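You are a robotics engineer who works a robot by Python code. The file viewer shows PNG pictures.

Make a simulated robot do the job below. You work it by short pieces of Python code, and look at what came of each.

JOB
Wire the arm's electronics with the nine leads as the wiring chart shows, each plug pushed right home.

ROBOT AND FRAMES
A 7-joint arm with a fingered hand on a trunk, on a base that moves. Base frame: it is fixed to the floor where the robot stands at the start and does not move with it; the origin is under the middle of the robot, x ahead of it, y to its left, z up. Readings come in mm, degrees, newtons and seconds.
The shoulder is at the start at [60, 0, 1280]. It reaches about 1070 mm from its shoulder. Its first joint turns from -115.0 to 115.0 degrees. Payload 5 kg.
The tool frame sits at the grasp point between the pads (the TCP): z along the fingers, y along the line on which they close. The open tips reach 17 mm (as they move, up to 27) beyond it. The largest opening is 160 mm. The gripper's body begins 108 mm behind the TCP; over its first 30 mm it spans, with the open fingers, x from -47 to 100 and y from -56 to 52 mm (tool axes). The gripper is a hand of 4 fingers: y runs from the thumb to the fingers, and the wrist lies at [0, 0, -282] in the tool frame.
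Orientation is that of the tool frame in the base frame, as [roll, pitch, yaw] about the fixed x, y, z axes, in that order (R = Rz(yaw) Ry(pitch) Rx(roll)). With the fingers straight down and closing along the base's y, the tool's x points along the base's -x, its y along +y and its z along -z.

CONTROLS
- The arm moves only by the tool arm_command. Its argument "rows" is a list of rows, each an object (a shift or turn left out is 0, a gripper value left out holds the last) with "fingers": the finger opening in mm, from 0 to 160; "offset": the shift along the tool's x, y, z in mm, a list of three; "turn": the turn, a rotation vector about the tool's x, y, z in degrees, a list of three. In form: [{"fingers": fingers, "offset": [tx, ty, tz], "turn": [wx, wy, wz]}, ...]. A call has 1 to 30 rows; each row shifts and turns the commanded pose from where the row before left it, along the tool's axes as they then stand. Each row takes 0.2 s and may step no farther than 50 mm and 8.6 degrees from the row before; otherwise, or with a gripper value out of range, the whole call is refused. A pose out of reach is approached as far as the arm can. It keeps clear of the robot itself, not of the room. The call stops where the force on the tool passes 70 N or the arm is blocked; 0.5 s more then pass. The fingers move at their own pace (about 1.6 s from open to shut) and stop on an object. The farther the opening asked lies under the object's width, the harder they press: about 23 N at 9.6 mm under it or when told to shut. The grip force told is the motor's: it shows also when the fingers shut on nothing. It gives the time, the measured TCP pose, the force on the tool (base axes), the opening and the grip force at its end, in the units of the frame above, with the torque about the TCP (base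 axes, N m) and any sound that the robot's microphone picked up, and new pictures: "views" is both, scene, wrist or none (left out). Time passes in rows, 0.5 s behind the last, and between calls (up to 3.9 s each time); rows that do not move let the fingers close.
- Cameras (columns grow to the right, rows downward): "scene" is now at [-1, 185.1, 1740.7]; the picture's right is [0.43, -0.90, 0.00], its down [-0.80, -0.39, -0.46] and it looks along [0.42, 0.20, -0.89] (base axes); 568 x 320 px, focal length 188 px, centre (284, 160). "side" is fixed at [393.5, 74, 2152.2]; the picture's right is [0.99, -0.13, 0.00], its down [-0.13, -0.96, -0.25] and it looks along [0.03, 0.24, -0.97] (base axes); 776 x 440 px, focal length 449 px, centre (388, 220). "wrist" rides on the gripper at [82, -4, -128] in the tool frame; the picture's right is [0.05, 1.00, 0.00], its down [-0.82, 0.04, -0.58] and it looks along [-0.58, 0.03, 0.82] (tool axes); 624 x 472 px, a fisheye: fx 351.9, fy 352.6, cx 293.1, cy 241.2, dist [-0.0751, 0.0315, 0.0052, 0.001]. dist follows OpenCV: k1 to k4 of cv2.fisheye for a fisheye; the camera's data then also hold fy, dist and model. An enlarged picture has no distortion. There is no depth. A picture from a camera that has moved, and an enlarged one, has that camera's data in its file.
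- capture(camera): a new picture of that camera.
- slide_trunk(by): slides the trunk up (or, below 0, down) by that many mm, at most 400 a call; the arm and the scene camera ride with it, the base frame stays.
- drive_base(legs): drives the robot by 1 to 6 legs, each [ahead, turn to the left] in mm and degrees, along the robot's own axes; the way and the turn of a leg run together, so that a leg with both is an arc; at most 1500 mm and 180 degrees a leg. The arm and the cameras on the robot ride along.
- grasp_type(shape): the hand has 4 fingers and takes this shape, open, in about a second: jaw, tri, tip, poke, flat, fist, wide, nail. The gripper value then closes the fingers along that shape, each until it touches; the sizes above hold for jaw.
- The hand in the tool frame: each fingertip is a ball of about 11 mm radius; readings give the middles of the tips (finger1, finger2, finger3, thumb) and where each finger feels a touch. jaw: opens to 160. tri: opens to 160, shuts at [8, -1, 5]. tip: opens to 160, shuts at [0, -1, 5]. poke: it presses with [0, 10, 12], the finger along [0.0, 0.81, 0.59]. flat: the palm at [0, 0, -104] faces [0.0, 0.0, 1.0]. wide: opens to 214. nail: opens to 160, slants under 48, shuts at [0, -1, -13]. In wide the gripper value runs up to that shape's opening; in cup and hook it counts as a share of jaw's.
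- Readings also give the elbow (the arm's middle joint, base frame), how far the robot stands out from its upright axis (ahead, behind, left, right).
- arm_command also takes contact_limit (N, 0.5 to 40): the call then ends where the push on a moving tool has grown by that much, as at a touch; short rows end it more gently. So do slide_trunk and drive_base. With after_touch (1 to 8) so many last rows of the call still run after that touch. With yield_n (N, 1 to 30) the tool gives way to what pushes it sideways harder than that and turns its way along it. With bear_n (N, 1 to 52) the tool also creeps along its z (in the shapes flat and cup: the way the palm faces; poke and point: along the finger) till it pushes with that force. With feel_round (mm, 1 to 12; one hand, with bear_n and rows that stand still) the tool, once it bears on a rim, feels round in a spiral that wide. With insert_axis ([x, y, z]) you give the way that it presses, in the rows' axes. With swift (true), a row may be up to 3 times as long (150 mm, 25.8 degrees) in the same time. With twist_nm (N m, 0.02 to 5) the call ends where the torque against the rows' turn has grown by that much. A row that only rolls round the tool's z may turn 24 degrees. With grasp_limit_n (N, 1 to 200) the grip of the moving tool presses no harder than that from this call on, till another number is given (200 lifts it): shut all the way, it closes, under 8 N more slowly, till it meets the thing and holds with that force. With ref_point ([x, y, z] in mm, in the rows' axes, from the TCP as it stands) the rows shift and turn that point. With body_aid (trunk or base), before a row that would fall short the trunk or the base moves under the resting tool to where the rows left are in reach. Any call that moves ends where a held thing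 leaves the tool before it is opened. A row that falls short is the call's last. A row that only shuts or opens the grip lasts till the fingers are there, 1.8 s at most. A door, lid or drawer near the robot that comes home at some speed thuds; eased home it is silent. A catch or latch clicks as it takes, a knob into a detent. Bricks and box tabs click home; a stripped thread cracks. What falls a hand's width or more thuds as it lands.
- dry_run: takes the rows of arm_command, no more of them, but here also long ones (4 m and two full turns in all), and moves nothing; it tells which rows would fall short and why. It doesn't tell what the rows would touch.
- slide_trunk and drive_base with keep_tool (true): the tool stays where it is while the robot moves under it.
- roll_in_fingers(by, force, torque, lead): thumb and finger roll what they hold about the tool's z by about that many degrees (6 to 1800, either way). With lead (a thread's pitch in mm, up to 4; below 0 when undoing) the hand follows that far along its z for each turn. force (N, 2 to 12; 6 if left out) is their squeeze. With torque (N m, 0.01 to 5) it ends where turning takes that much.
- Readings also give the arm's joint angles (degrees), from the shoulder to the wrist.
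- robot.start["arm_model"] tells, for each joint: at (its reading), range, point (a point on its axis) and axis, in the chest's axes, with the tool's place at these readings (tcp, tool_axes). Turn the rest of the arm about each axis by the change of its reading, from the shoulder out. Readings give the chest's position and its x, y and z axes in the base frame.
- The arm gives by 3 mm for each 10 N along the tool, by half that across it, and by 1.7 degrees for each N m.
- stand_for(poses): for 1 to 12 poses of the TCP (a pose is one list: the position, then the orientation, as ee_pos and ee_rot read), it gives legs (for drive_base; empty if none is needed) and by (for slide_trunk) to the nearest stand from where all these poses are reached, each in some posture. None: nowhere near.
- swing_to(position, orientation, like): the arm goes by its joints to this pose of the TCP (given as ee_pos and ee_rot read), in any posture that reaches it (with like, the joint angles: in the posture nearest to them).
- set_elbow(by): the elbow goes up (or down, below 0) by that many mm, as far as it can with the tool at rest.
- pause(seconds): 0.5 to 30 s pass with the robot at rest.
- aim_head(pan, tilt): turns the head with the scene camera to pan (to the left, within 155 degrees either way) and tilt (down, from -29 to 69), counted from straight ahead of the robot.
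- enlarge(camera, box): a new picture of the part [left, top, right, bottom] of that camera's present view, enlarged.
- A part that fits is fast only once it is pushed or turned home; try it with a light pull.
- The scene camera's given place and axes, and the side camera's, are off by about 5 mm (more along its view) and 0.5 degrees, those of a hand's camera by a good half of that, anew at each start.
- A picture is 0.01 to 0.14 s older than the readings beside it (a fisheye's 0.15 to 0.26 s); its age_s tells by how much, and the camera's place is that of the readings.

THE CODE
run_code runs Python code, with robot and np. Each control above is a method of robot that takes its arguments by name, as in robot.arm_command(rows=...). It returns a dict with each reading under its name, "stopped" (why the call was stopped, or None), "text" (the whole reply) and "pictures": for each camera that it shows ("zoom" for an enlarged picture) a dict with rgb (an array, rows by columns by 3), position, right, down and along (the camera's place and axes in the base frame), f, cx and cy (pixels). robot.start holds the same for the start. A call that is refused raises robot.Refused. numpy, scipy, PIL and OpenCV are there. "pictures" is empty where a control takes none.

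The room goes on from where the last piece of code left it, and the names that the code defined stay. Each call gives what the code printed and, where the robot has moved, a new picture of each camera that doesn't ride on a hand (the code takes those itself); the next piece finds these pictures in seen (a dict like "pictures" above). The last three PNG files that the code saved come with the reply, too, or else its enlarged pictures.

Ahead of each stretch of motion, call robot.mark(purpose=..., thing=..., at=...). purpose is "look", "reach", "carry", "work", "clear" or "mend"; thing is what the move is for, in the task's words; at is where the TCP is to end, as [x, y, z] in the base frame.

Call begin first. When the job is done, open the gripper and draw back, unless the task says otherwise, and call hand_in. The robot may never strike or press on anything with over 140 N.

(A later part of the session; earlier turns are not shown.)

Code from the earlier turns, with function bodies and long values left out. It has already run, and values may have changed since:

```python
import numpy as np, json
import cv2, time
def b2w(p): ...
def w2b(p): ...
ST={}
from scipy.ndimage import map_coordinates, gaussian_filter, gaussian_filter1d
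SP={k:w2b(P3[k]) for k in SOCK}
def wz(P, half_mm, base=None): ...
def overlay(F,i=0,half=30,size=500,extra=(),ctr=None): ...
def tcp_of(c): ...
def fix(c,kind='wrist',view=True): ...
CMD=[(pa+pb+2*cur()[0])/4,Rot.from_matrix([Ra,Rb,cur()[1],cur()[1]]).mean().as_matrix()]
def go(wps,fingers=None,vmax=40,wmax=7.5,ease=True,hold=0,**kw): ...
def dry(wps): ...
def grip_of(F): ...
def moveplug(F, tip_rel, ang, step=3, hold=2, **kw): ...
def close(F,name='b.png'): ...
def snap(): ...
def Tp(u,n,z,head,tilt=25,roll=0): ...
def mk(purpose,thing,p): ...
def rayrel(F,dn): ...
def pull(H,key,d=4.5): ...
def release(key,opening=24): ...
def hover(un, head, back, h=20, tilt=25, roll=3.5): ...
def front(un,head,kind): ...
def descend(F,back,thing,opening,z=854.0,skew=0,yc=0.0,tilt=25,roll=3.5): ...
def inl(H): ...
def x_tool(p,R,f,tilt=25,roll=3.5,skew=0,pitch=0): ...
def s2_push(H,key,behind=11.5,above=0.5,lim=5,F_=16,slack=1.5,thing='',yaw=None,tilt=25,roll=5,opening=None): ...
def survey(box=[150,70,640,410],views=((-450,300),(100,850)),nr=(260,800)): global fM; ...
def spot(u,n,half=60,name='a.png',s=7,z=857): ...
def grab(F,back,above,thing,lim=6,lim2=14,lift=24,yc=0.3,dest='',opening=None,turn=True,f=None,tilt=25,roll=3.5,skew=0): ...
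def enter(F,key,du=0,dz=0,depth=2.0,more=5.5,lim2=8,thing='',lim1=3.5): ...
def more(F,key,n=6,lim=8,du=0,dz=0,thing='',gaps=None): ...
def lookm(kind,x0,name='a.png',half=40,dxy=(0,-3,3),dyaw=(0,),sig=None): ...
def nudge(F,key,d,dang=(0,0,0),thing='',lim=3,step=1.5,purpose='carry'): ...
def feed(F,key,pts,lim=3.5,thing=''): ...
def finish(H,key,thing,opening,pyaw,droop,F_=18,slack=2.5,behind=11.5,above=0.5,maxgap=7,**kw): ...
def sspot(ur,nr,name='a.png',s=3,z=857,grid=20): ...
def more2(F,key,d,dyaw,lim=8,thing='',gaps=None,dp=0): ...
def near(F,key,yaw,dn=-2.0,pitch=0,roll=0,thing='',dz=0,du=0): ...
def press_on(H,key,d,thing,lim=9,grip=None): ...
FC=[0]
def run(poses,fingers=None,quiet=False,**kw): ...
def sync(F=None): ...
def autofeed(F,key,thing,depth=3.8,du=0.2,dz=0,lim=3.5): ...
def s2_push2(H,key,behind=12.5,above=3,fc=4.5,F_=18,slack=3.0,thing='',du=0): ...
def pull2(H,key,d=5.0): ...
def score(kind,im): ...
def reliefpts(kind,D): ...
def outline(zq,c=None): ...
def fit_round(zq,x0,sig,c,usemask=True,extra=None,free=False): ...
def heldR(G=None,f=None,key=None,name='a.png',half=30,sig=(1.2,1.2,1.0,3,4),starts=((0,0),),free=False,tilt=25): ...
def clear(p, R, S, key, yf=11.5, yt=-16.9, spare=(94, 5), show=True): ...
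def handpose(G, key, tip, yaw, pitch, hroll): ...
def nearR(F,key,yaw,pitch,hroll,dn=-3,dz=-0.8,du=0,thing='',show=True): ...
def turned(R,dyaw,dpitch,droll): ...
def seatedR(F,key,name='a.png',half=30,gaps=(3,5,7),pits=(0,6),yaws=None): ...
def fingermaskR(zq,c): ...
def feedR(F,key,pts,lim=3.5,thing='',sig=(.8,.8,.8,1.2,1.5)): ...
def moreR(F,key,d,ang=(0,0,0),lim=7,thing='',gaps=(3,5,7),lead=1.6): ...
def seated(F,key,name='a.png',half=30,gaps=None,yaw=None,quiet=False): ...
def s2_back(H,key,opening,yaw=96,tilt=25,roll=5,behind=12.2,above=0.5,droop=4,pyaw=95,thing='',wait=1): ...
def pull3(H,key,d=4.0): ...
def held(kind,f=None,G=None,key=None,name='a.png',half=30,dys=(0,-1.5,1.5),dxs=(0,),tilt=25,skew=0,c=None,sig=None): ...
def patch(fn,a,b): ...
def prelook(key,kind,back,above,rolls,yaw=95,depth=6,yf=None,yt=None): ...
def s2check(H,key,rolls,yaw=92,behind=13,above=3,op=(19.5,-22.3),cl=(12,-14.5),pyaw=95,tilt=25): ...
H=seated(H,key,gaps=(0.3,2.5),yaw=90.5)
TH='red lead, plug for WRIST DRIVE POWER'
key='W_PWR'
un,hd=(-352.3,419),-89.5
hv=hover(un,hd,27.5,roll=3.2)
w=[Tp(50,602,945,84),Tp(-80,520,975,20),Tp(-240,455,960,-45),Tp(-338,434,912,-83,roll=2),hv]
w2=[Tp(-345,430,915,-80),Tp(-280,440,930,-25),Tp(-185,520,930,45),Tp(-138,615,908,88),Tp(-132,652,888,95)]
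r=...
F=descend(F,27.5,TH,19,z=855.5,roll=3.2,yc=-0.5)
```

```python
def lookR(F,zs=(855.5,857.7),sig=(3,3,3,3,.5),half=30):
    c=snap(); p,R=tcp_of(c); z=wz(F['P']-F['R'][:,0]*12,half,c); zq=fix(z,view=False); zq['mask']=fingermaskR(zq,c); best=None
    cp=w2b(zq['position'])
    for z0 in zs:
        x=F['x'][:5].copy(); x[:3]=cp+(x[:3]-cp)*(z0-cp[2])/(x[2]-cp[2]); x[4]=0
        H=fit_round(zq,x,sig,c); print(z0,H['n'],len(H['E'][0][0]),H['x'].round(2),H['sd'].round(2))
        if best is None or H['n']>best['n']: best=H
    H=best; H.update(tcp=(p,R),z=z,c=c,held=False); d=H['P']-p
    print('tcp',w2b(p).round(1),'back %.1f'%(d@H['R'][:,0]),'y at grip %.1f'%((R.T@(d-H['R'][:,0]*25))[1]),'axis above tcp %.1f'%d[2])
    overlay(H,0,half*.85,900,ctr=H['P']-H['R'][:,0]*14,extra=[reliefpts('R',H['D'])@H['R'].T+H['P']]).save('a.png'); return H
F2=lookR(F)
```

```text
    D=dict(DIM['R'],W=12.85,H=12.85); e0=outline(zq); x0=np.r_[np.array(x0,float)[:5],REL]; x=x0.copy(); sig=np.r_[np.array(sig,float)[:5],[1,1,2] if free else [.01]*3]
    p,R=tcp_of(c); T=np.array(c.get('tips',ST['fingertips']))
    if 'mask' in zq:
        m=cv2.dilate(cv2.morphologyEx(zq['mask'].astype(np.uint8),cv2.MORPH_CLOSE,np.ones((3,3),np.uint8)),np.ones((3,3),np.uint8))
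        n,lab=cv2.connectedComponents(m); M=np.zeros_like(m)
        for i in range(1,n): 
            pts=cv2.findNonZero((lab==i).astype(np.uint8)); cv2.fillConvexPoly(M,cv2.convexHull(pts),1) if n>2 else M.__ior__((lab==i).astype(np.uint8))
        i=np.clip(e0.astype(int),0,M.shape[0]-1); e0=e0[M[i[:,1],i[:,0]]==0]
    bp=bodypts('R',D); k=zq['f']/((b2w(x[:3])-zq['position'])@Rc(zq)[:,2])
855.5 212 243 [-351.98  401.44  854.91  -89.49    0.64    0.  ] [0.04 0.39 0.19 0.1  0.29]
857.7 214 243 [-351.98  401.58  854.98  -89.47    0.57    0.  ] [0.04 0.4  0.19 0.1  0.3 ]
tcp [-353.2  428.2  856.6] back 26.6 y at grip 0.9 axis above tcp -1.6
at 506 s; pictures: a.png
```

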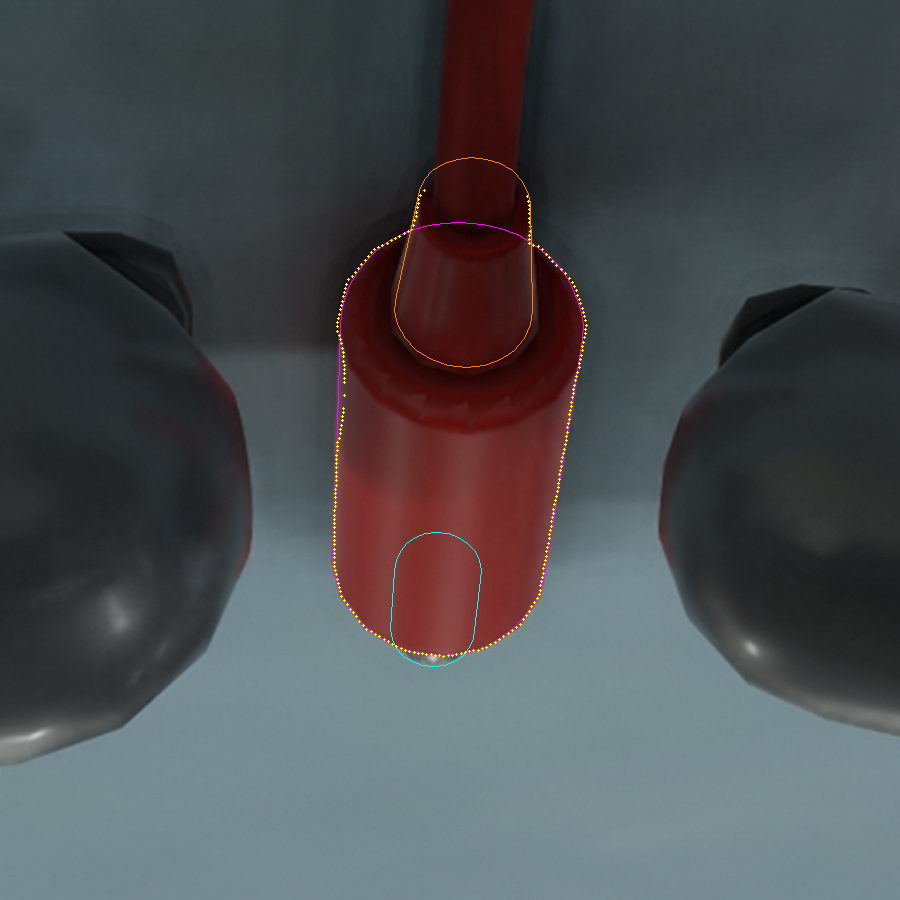

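```python
F=grab(F2,27.7,3.4,TH,lim=8,lim2=15,yc=0,roll=3.5,skew=0.5)
```

```text
shift [ 0.9  1.1 -5. ]
down [-352.2  430.2  852.8] [ 0.6 -0.6  1.4] [None, None, None, [7.7, -24.5, -2.3]] stopped in row 2: the force on the tool changed by as much as was asked; the commanded pose now lies on the row's line, as far along as the tool got
shut 4.8 8.2 [[30.0, 118.9, -10.2], [0.4, 10.6, -11.9], [-30.0, 97.3, 3.6], [0.2, -15.9, -14.3]] [[33.4, 118.1, -2.9], [-5.0, 3.0, -2.7], None, [-5.2, -9.2, -2.2]]
t 511.7 unz [-350.1  431.3  878.7] F(unz) [ 0.4  1.3 -0.6] w 2.5 ff 6.6 q [-101, 68, -6, 70, -3, 79, 95] 
    fingertips: [[29.7, 95.6, 5.0], [0.8, 11.0, -11.0], [-29.5, 93.6, 4.7], [0.5, -17.2, -12.8]]
    touch: [-, [-4.5, 3.6, -2.6], -, [-5.0, -8.1, -0.6]]
    joints allow a turn about the tool's z of: [20.0, -300.0]
    err [2.  1.1 1.9] [-0.1  0.  -0.2] rows 3 M [-0.   -0.01 -0.01]
inl 92 / 104 x [-351.7  403.6  881.5  -88.9   -1.5    0. ] sd [0.08 0.86 0.36 0.11 0.57] front in tool [-27.5  -1.5   8.6] axis in tool [-0.893 -0.004  0.451] back 28.5 above 4.7
at 512 s; pictures: scene, side, a.png
```

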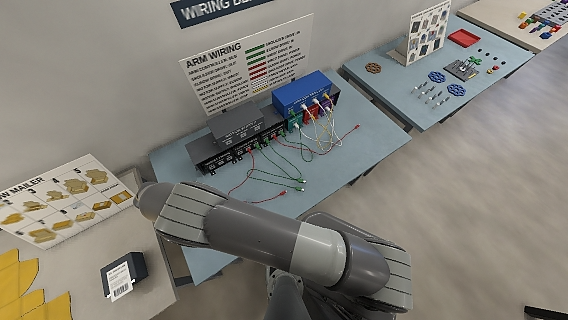

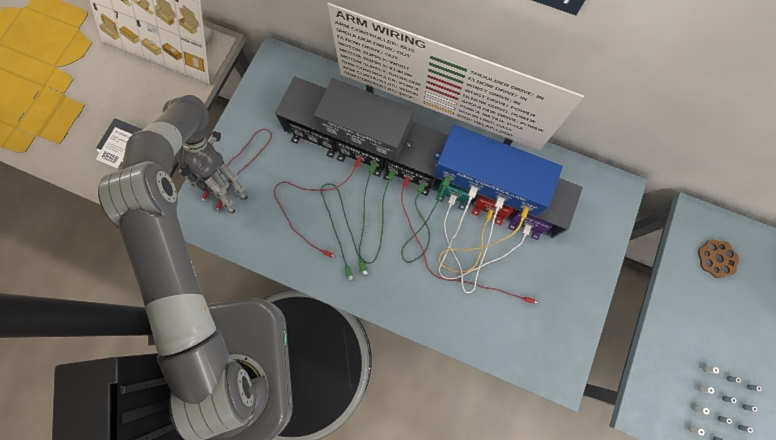

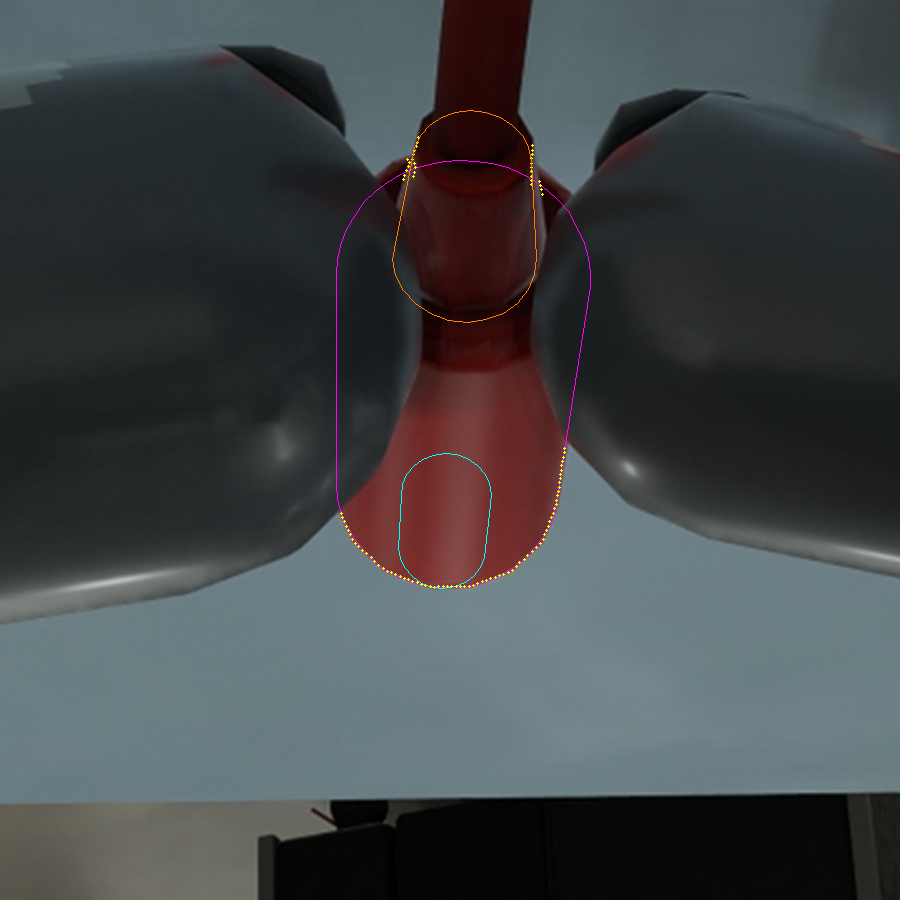

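```python
print(FC)
G=grip_of(F)
F=heldR(G=G,starts=((0,0),(0,2),(0,-2),(0.7,0)),sig=(1.2,1.2,1.0,2,3),half=26)
r=robot.capture(camera='wrist'); print(r['text'][:600])
```

```text
[0]
inl 104 / 114 x [-351.7  403.6  881.3  -88.9   -3.7    0. ] sd [0.08 0.83 0.35 0.11 0.5 ] front in tool [-27.5  -1.6   8.7] axis in tool [-0.875 -0.006  0.484] back 28.3 above 5.6 
taken
at 512 s; pictures: a.png
```

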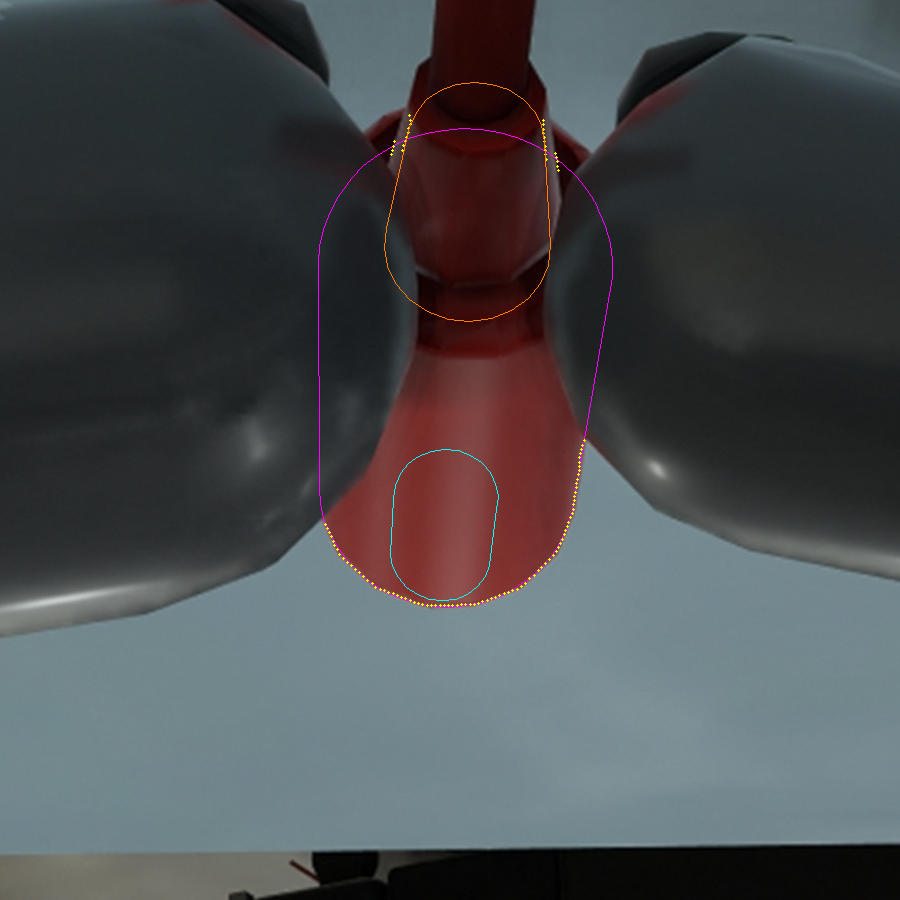

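```python
from PIL import Image
zq=F['cs'][0]; im=zq['rgb'].astype(float); s=score('R',zq['rgb'])
g=np.clip((im/255)**.55*300,0,255).astype(np.uint8)
v=np.repeat(np.clip(s*400,0,255).astype(np.uint8)[...,None],3,2); v[zq['mask']>0,2]=160
Image.fromarray(np.hstack([g,v])).resize((1600,int(1600*g.shape[0]/g.shape[1]/2)),Image.BICUBIC).save('a.png'); print(g.shape)
```

```text
(624, 624, 3)
at 512 s; pictures: a.png
```

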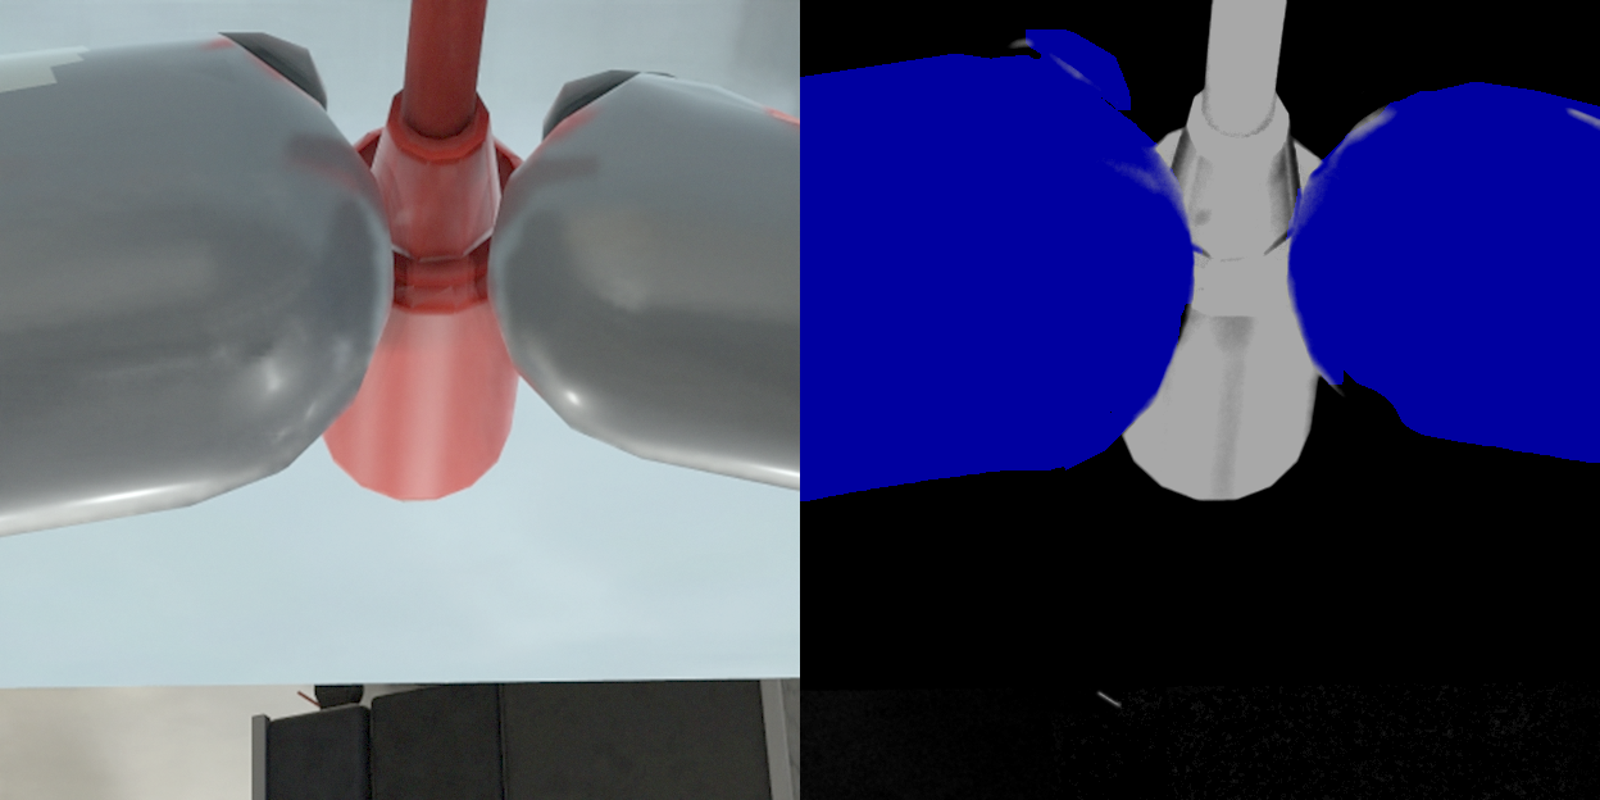

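```python
def outline(zq,c=None):
    s=gaussian_filter(score('R',zq['rgb']),.8); big=cv2.resize(s,None,fx=4,fy=4,interpolation=cv2.INTER_CUBIC); b=(big>.21).astype(np.uint8)
    b=cv2.morphologyEx(b,cv2.MORPH_CLOSE,cv2.getStructuringElement(cv2.MORPH_ELLIPSE,(49,49)))
    cs,_=cv2.findContours(b,cv2.RETR_EXTERNAL,cv2.CHAIN_APPROX_NONE)
    return (np.concatenate([k[::10,0,:] for k in cs if len(k)>200])+.5)/4
for dp in (2,4,6):
    F1=heldR(G=G,starts=((0,dp),),sig=(1.2,1.2,1.0,2,3),half=26,name=None)
F=heldR(G=G,starts=((0,2),(0,4),(0,6)),sig=(1.2,1.2,1.0,2,3),half=26)
```

```text
inl 109 / 118 x [-351.8  403.9  881.7  -89.1    0.6    0. ] sd [0.08 0.86 0.36 0.12 0.58] front in tool [-27.3  -1.6   8.2] axis in tool [-0.908 -0.004  0.419] back 28.3 above 3.9 
inl 110 / 120 x [-351.8  404.1  881.8  -89.1    0.5    0. ] sd [0.08 0.86 0.35 0.12 0.58] front in tool [-27.2  -1.6   8.1] axis in tool [-0.907 -0.004  0.42 ] back 28.1 above 4.0 
inl 109 / 119 x [-351.8  404.3  881.9  -89.1    0.4    0. ] sd [0.07 0.86 0.36 0.12 0.57] front in tool [-27.1  -1.6   7.9] axis in tool [-0.907 -0.004  0.421] back 27.9 above 4.1 
inl 109 / 119 x [-351.8  404.   881.7  -89.1    0.5    0. ] sd [0.07 0.86 0.35 0.12 0.58] front in tool [-27.3  -1.6   8.2] axis in tool [-0.908 -0.004  0.419] back 28.2 above 3.9
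at 512 s; pictures: a.png
```

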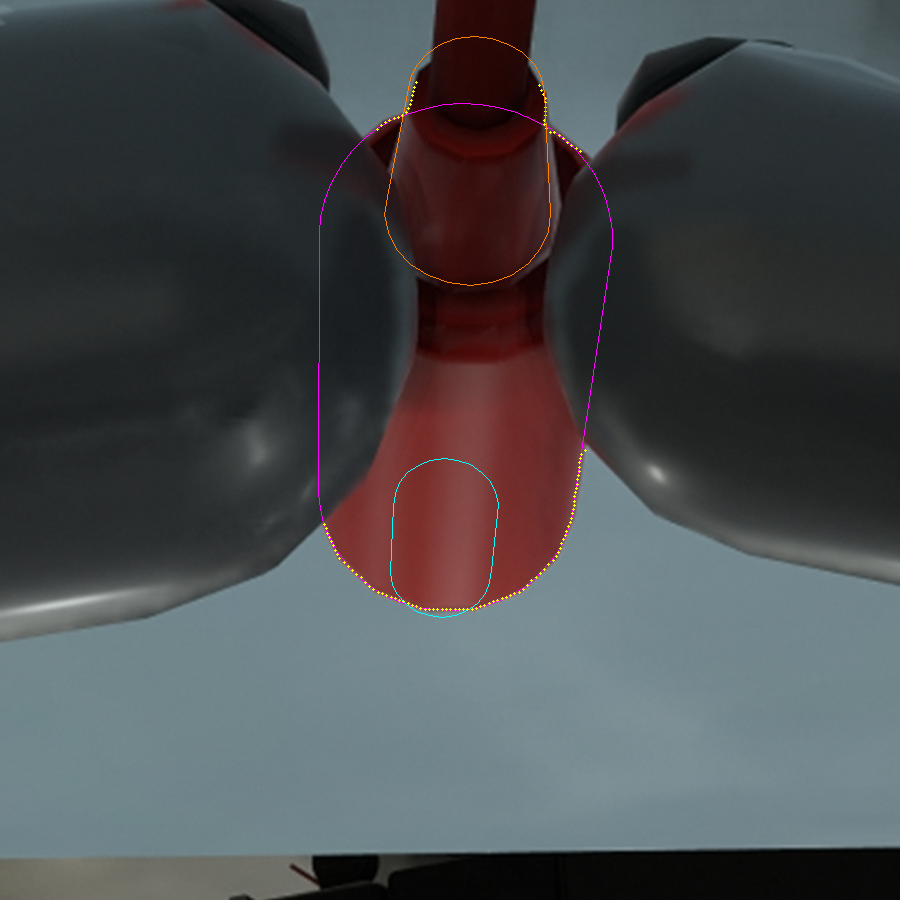

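```python
G=grip_of(F)
t,Rt,_=handpose(G,key,[1.5,-10,5.5],95,-0.3,2)
clear(t,Rt,SP[key],key)
w=[Tp(-345,432,912,-80),Tp(-285,442,930,-28),Tp(-195,515,932,42),Tp(-140,612,908,87,roll=2),(t,Rt)]
r=dry(w)
mk('carry',TH,t); r=go(w,vmax=30,wmax=7,hold=3,fingers=0)
F=held('R',G=G,key=key,dys=(0,1)); close(F); clear(*F['tcp'],F['S'],key)
```

```text
{'thumb': 82.9, 'finger': 148.9, 'spare': 230.1, 'th_cable': 80.9, 'fi_cable': 151.3, 'face': 16.0, 'table': 13.4}
every row is in reach

t 518.8 unz [-130.   649.6  885.9] F(unz) [-0.8  0.5  0.5] w 2.6 ff 7.1 q [-81, 53, -4, 104, -112, 1, 36] 
    mean force: [0.18, 0.12, -0.42]
    fingertips: [[30.7, 93.7, 5.5], [0.8, 11.0, -11.0], [-29.5, 93.6, 4.7], [0.5, -17.2, -12.8]]
    touch: [-, [-5.3, 4.0, -2.7], -, [-4.9, -8.3, -0.9]]
    joints allow a turn about the tool's z of: [220.0, -260.0]
    err [ 0.8 -1.4 -2.4] [ 0.24 -0.16  0.04] rows 31 M [-0.01  0.    0.01]
inl 88 / 91 x [-130.1  678.3  890.7   94.4   -0.     0. ] sd [0.09 0.58 0.25 0.12 0.54] front in tool [-27.7  -1.5   7.5] axis in tool [-0.909 -0.017  0.416] back 28.3 above 4.7 
socket W_PWR [-134.09  697.3   886.14    6.4     6.4 ] d [-0.1  -1.   -0.46] n 58 med 0.25
tip-socket [  3.3  -10.01   4.54] axis at mouth [2.52 4.54] body gap 18.98 ang [94.4 -0.   0. ]
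finger3 gap to face 16.4
sight error u,z [ 1.93 -0.5 ] tip n -10.0
{'thumb': 80.8, 'finger': 147.0, 'spare': 228.1, 'th_cable': 78.7, 'fi_cable': 149.4, 'face': 16.3, 'table': 11.1}
at 519 s; pictures: scene, side, a.png, b.png
```

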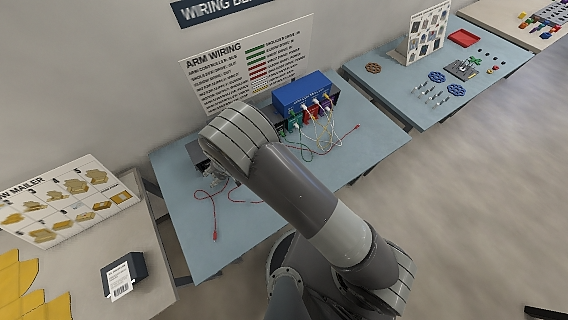

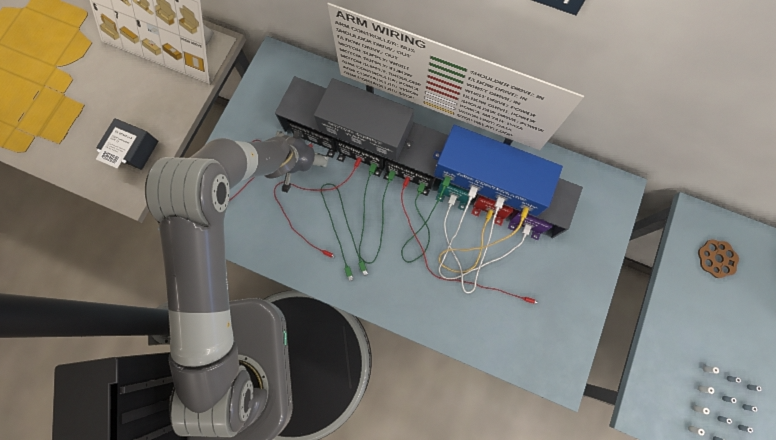

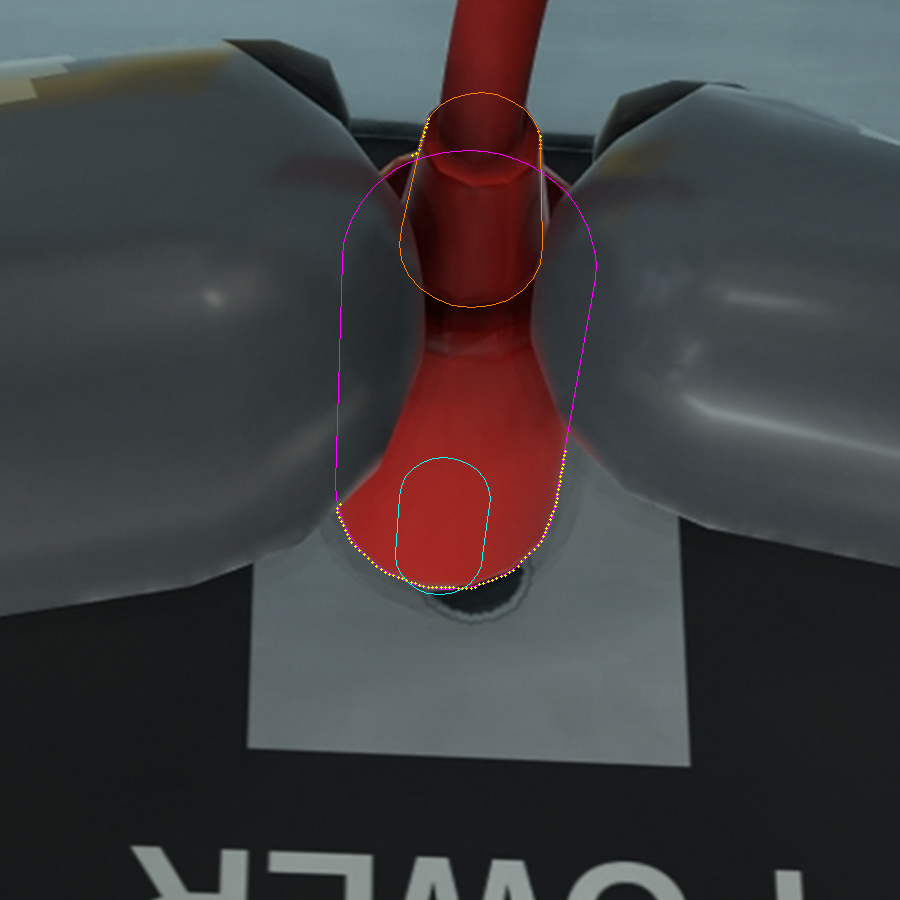

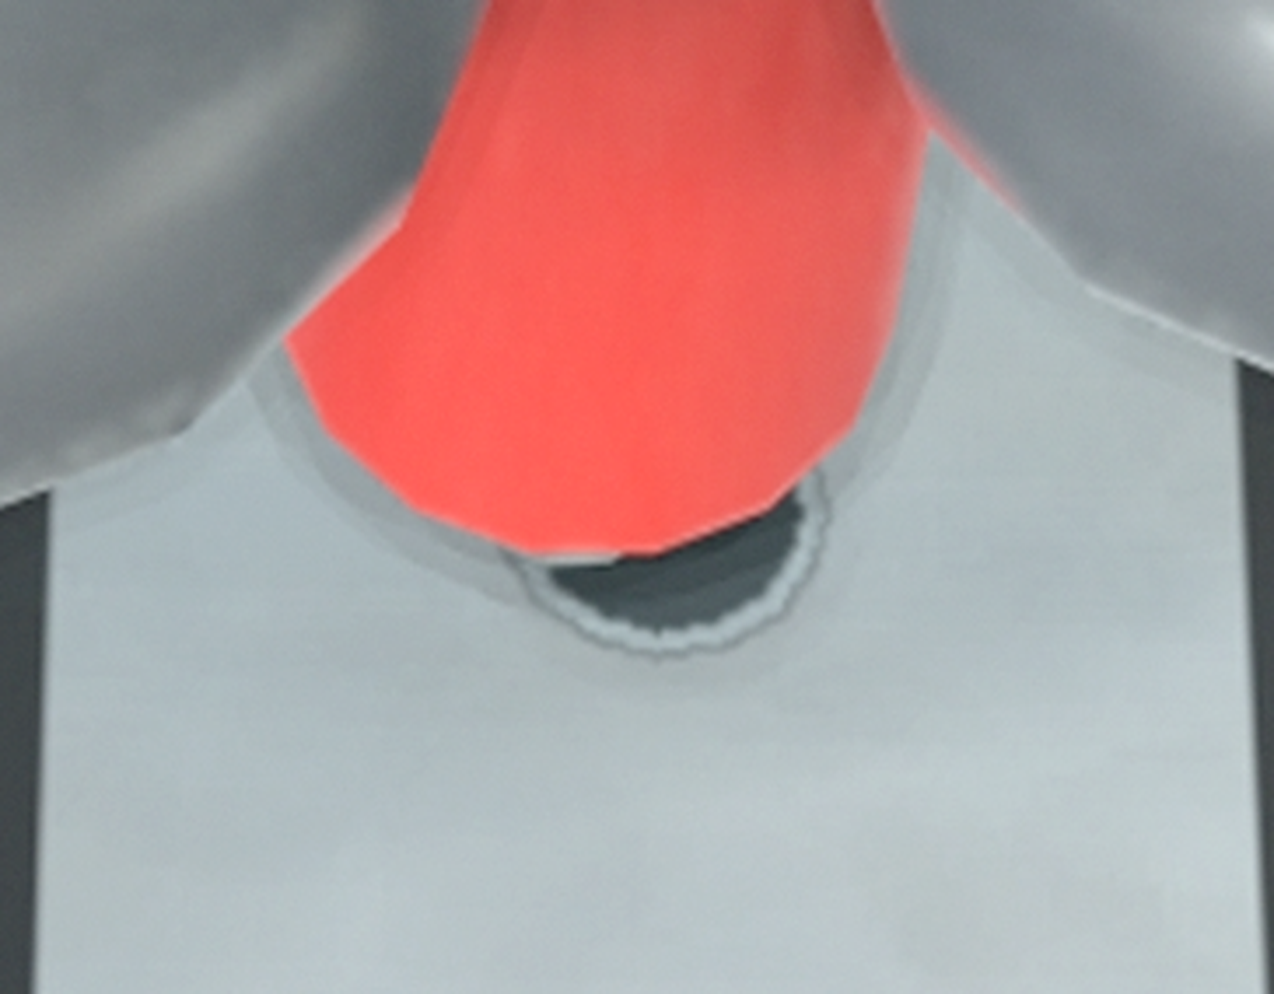

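```python
def nearR(F,key,yaw,pitch,hroll,dn=-3,dz=-0.8,du=0,thing='',show=False):
    G=grip_of(F); t,R,r=handpose(G,key,[0,3.5,0],yaw,pitch,hroll)
    if show: clear(t,R,SP[key],key,yf=ST['fingertips'][1][1],yt=ST['fingertips'][3][1])
    tr=rayrel(F,dn-.5)+[du,.5,dz]; mk('carry',thing,CMD[0]+b2w(F['S']+tr)-F['P']-F['R'][:,0]*F['D']['Lt'])
    moveplug(F,tr,[yaw,pitch,r],step=3,hold=2,fingers=0,contact_limit=3)
    F=heldR(G=G,key=key,sig=(.5,.5,.5,.7,.9)); close(F); clear(*F['tcp'],F['S'],key); return F
F=nearR(F,key,94.5,0,2,dn=-3,dz=-0.8,du=0.2,thing=TH)
```

```text
t 520.0 unz [-132.3  656.1  884.7] F(unz) [ 0.4 -0.8  0.5] w 2.6 ff 6.9 q [-83, 54, -8, 102, -111, -2, 38] 
    mean force: [-0.17, -0.21, -0.27]
    fingertips: [[30.7, 93.7, 5.5], [0.8, 11.0, -11.0], [-29.5, 93.6, 4.7], [0.5, -17.2, -12.8]]
    touch: [-, [-5.6, 3.5, -2.5], -, [-5.0, -7.8, -0.5]]
    joints allow a turn about the tool's z of: [360.0, -260.0]
    err [ 1.1 -2.   0. ] [ 0.25 -0.4  -0.04] rows 5 M [ 0.03 -0.02  0.01]
inl 90 / 92 x [-132.4  685.1  889.7   94.3    0.4    0. ] sd [0.07 0.43 0.19 0.12 0.48] front in tool [-27.5  -1.6   7.3] axis in tool [-0.912 -0.018  0.41 ] back 28.1 above 4.6 
socket W_PWR [-132.75  697.67  887.01    6.4     6.4 ] d [ 1.24 -0.63  0.41] n 47 med 0.14
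tip-socket [-0.32 -3.61  2.73] axis at mouth [-0.59  2.75] body gap 12.59 ang [94.3  0.4  0. ]
finger3 gap to face 9.7
sight error u,z [-0.76  0.72] tip n -3.6
{'thumb': 80.9, 'finger': 149.7, 'spare': 231.1, 'th_cable': 81.1, 'fi_cable': 153.0, 'face': 9.6, 'table': 9.2}
at 520 s; pictures: scene, side, a.png, b.png
```

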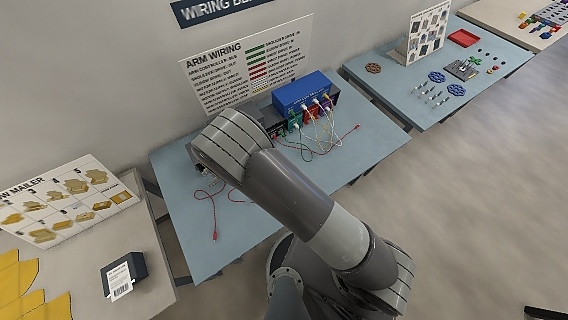

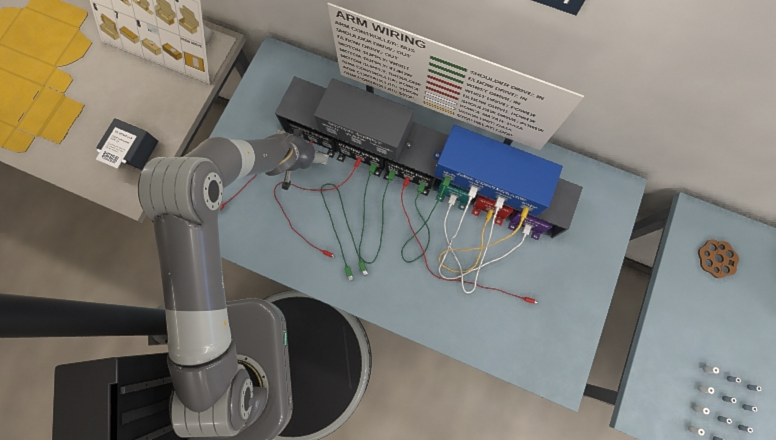

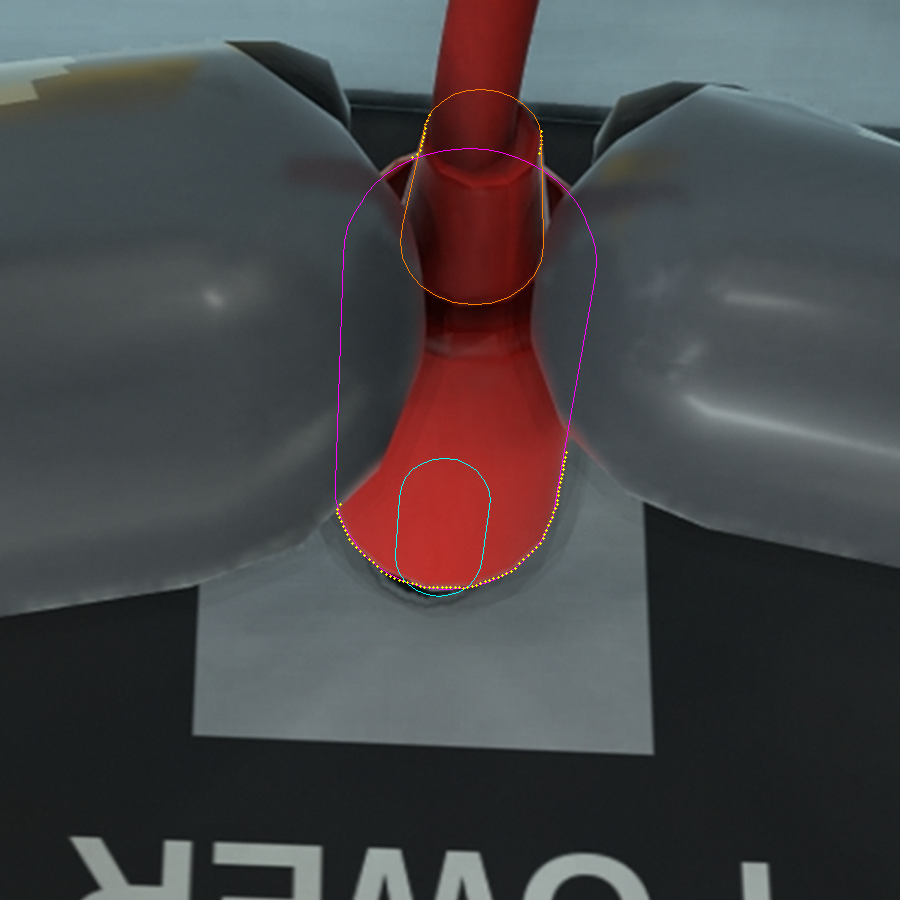

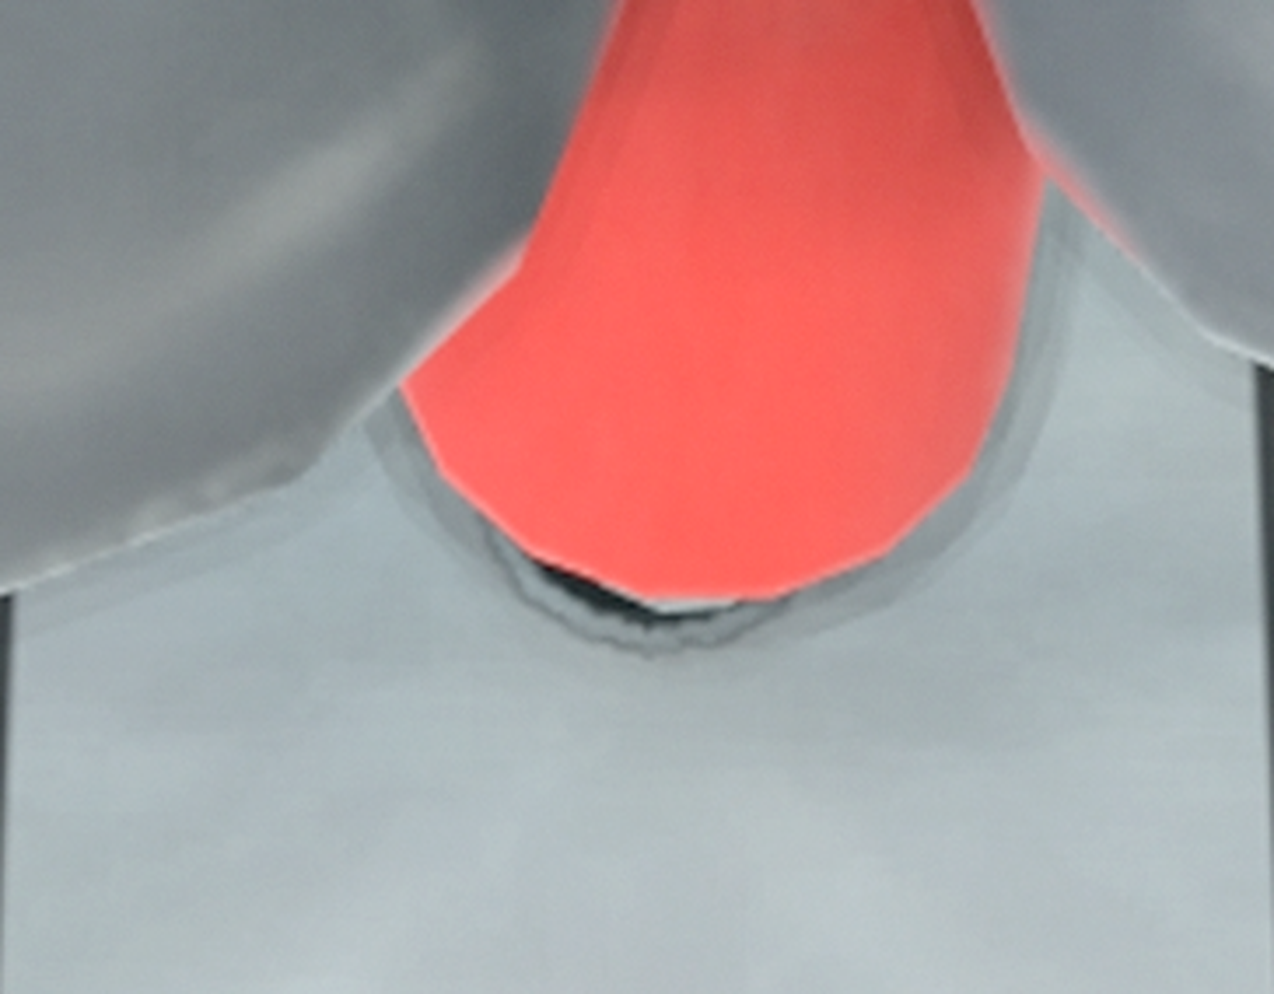

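```python
F=feedR(F,key,[(0.3,0.4,-1.2),(0.5,1.4,-1.8),(0.5,2.7,-2.0),(0.5,4.0,-2.0),(0.4,5.3,-2.0),(0.3,6.6,-2.0)],lim=4,thing=TH)
```

```text
t 521.9 unz [-133.1  662.8  883.6] F(unz) [ 1.2 -2.6 -0.4] w 2.6 ff 15.0 q [-85, 54, -10, 100, -110, -4, 40] 
    fingertips: [[30.7, 93.7, 5.5], [0.8, 11.0, -11.0], [-29.9, 95.4, 4.9], [0.0, -16.6, -14.3]]
    touch: [-, [-4.2, 5.5, -2.4], -, [-4.8, -8.1, -1.0]]
    joints allow a turn about the tool's z of: [140.0, -260.0]
    err [ 0.  -1.8  0.9] [ 0.25 -0.4  -0.04] rows 7 M [0.01 0.01 0.01]
inl 69 / 70 x [-133.   691.4  887.9   93.6   -3.2    0. ] sd [0.11 0.68 0.31 0.19 0.52] front in tool [-26.4  -1.8   8.7] axis in tool [-0.884 -0.033  0.466] back 27.5 above 4.5 
socket W_PWR [-133.37  697.79  887.59    6.4     6.4 ] d [ 0.62 -0.51  0.99] n 40 med 0.24
tip-socket [-0.19  2.56 -0.18] axis at mouth [-0.03 -0.04] body gap 6.40 ang [93.6 -3.2  0. ]
finger3 gap to face 2.9
sight error u,z [0.09 0.89] tip n 2.6
{'thumb': 79.1, 'finger': 149.2, 'spare': 230.0, 'th_cable': 81.0, 'fi_cable': 153.1, 'face': 3.1, 'table': 8.6}
at 522 s; pictures: scene, side, a.png, b.png
```

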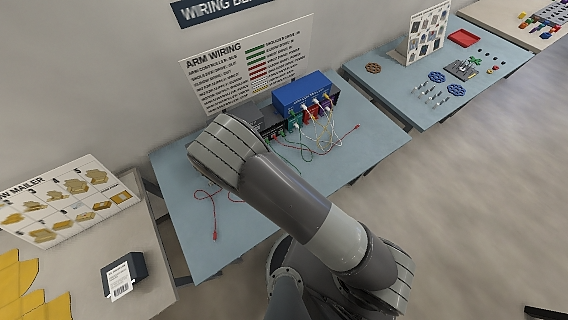

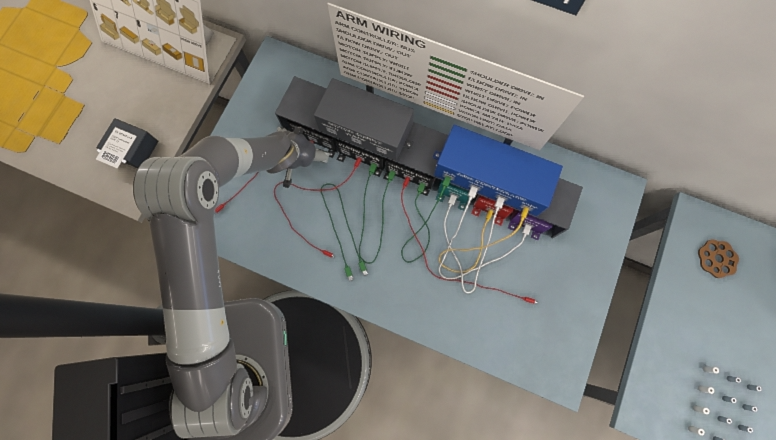

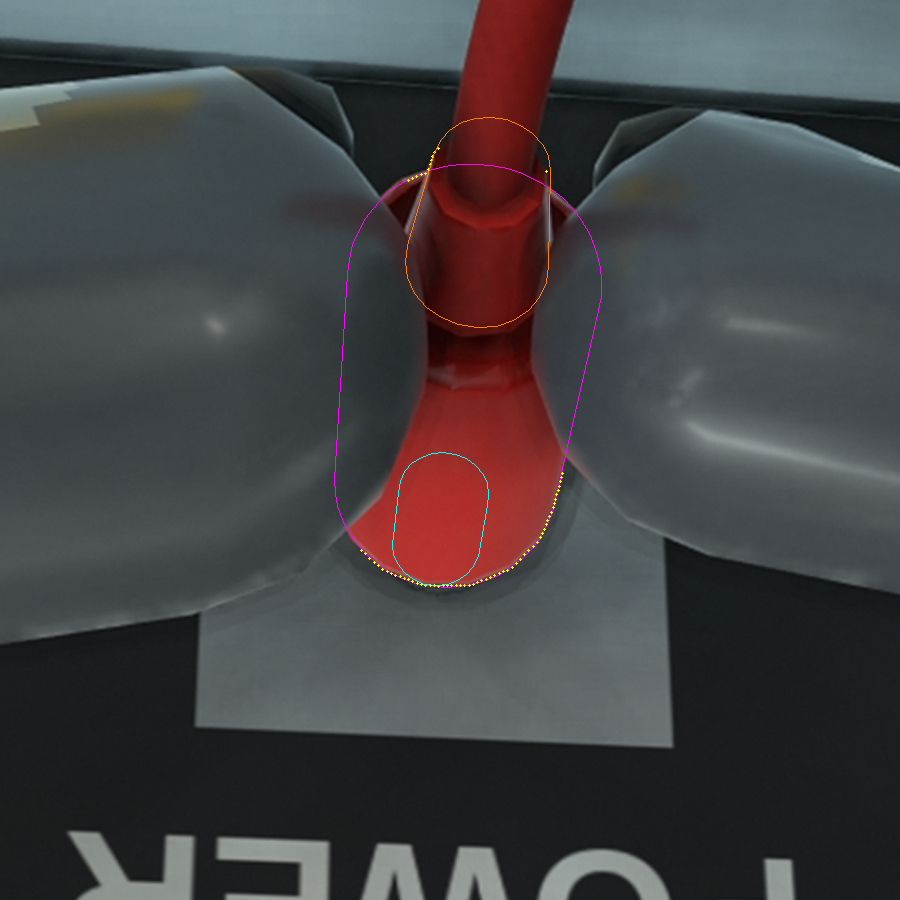

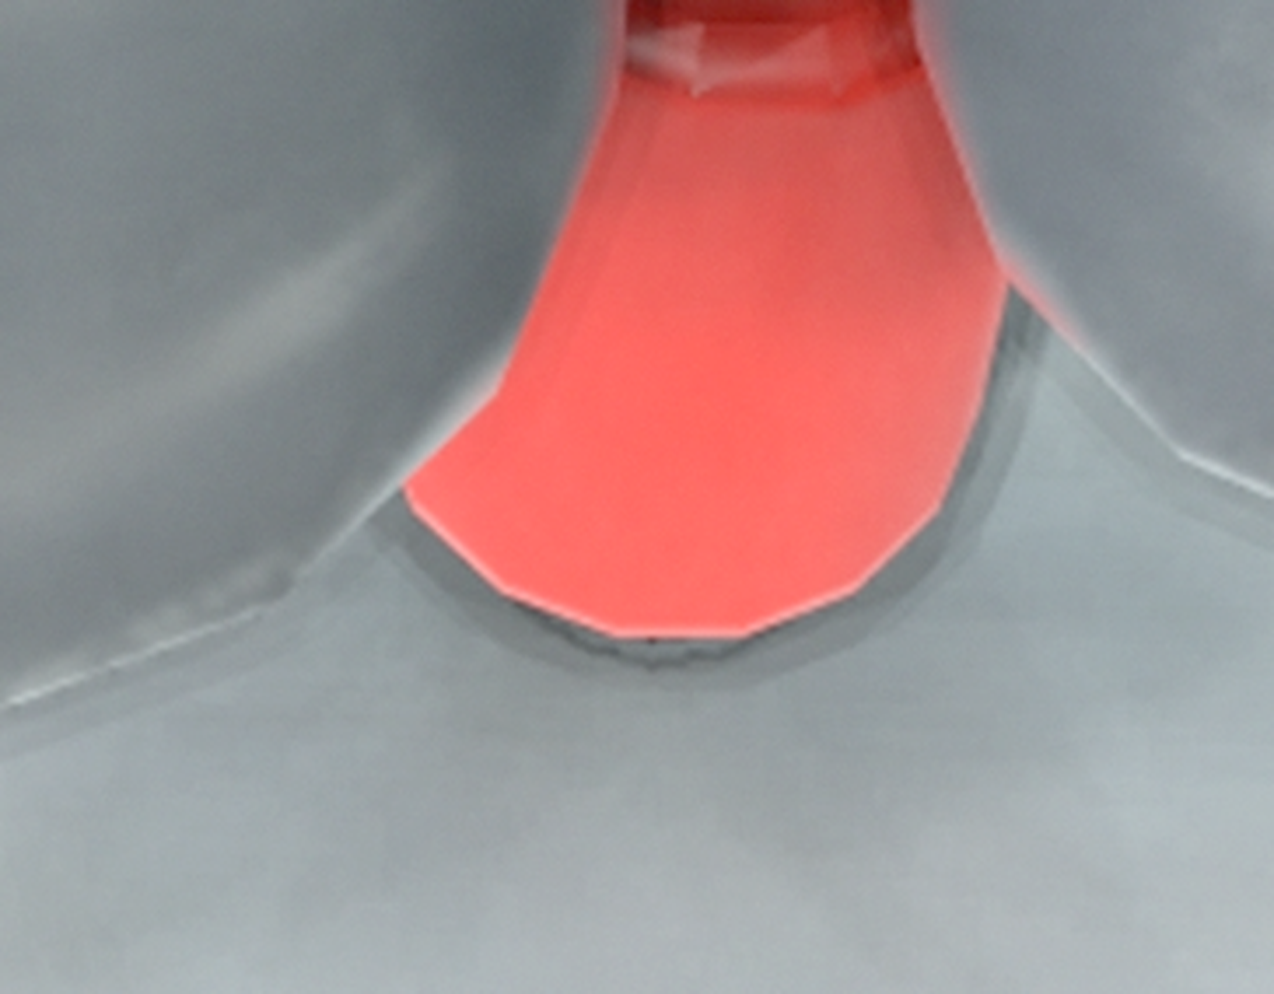

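```python
H=seatedR(F,key,gaps=(5,6.5),pits=(-3,-6))
```

```text
inl 68 / 68 sd [0.08 0.51 0.21 0.19 0.53] front in tool [-26.1  -1.8   8.4] rear in tool [-1.4 -0.9 -4.8]
tip-socket [-0.16  2.24 -0.13] axis at mouth [-0.01  0.01] body gap 6.72 ang [93.7 -3.6  0. ]
finger3 gap to face 2.8
at 522 s; pictures: a.png
```

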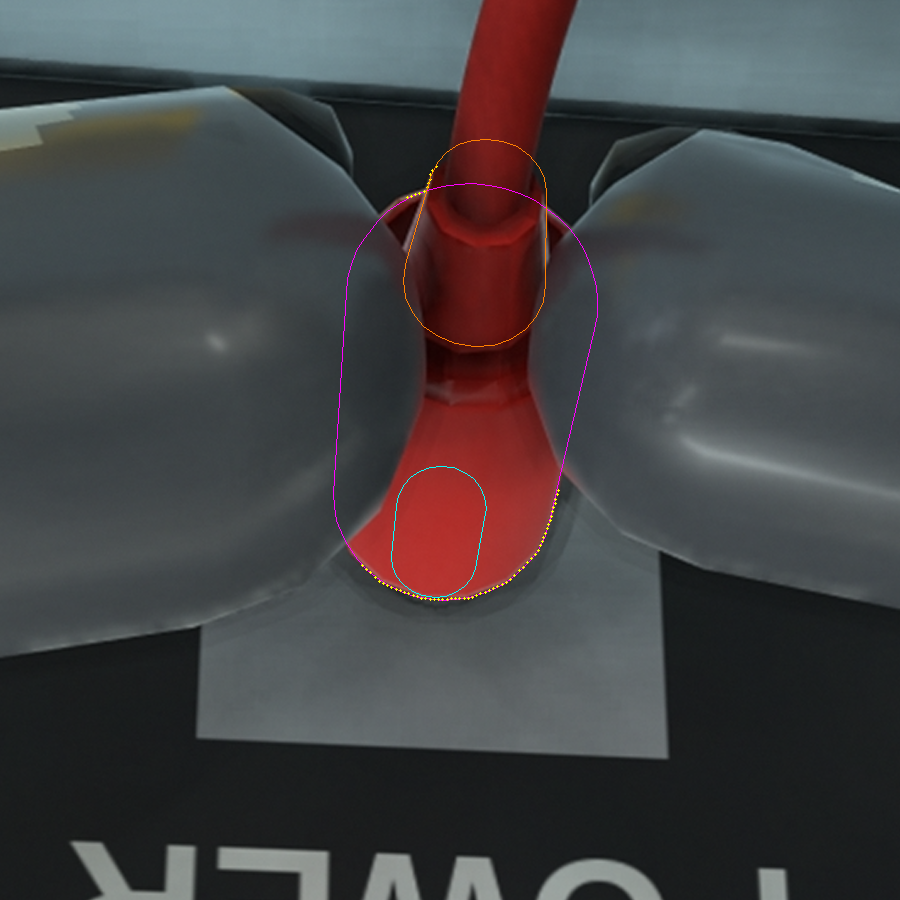

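```python
H=moreR(H,key,(-1.4,6.3,-2.2),(1.0,0,0),lim=9,thing=TH)
```

```text
t 523.5 unz [-134.3  667.1  880.9] F(unz) [ 1.9 -9.8  0.9] w 2.6 ff 14.9 q [-84, 55, -9, 100, -110, -4, 38] 
    fingertips: [[30.7, 93.7, 5.5], [0.7, 10.8, -12.0], [-29.9, 95.4, 4.9], [0.4, -16.4, -14.5]]
    touch: [-, [-2.4, 3.4, -3.3], -, [-5.9, -8.0, -2.9]]
    joints allow a turn about the tool's z of: [140.0, -260.0]
    err [ 0.2 -3.9  0.4] [ 0.52 -0.   -0.37] rows 7 M [ 0.08  0.02 -0.07]
inl 79 / 80 sd [0.07 0.41 0.16 0.13 0.48] front in tool [-24.9  -2.4   5.2] rear in tool [ 0.5 -1.  -6.5]
tip-socket [-0.2   4.74 -0.02] axis at mouth [ 0.07 -0.02] body gap 4.24 ang [93.3 -0.   0. ]
finger3 gap to face -0.7
{'thumb': 76.7, 'finger': 149.4, 'spare': 228.7, 'th_cable': 79.7, 'fi_cable': 153.6, 'face': -0.5, 'table': 6.2}
at 524 s; pictures: scene, side, a.png, b.png
```

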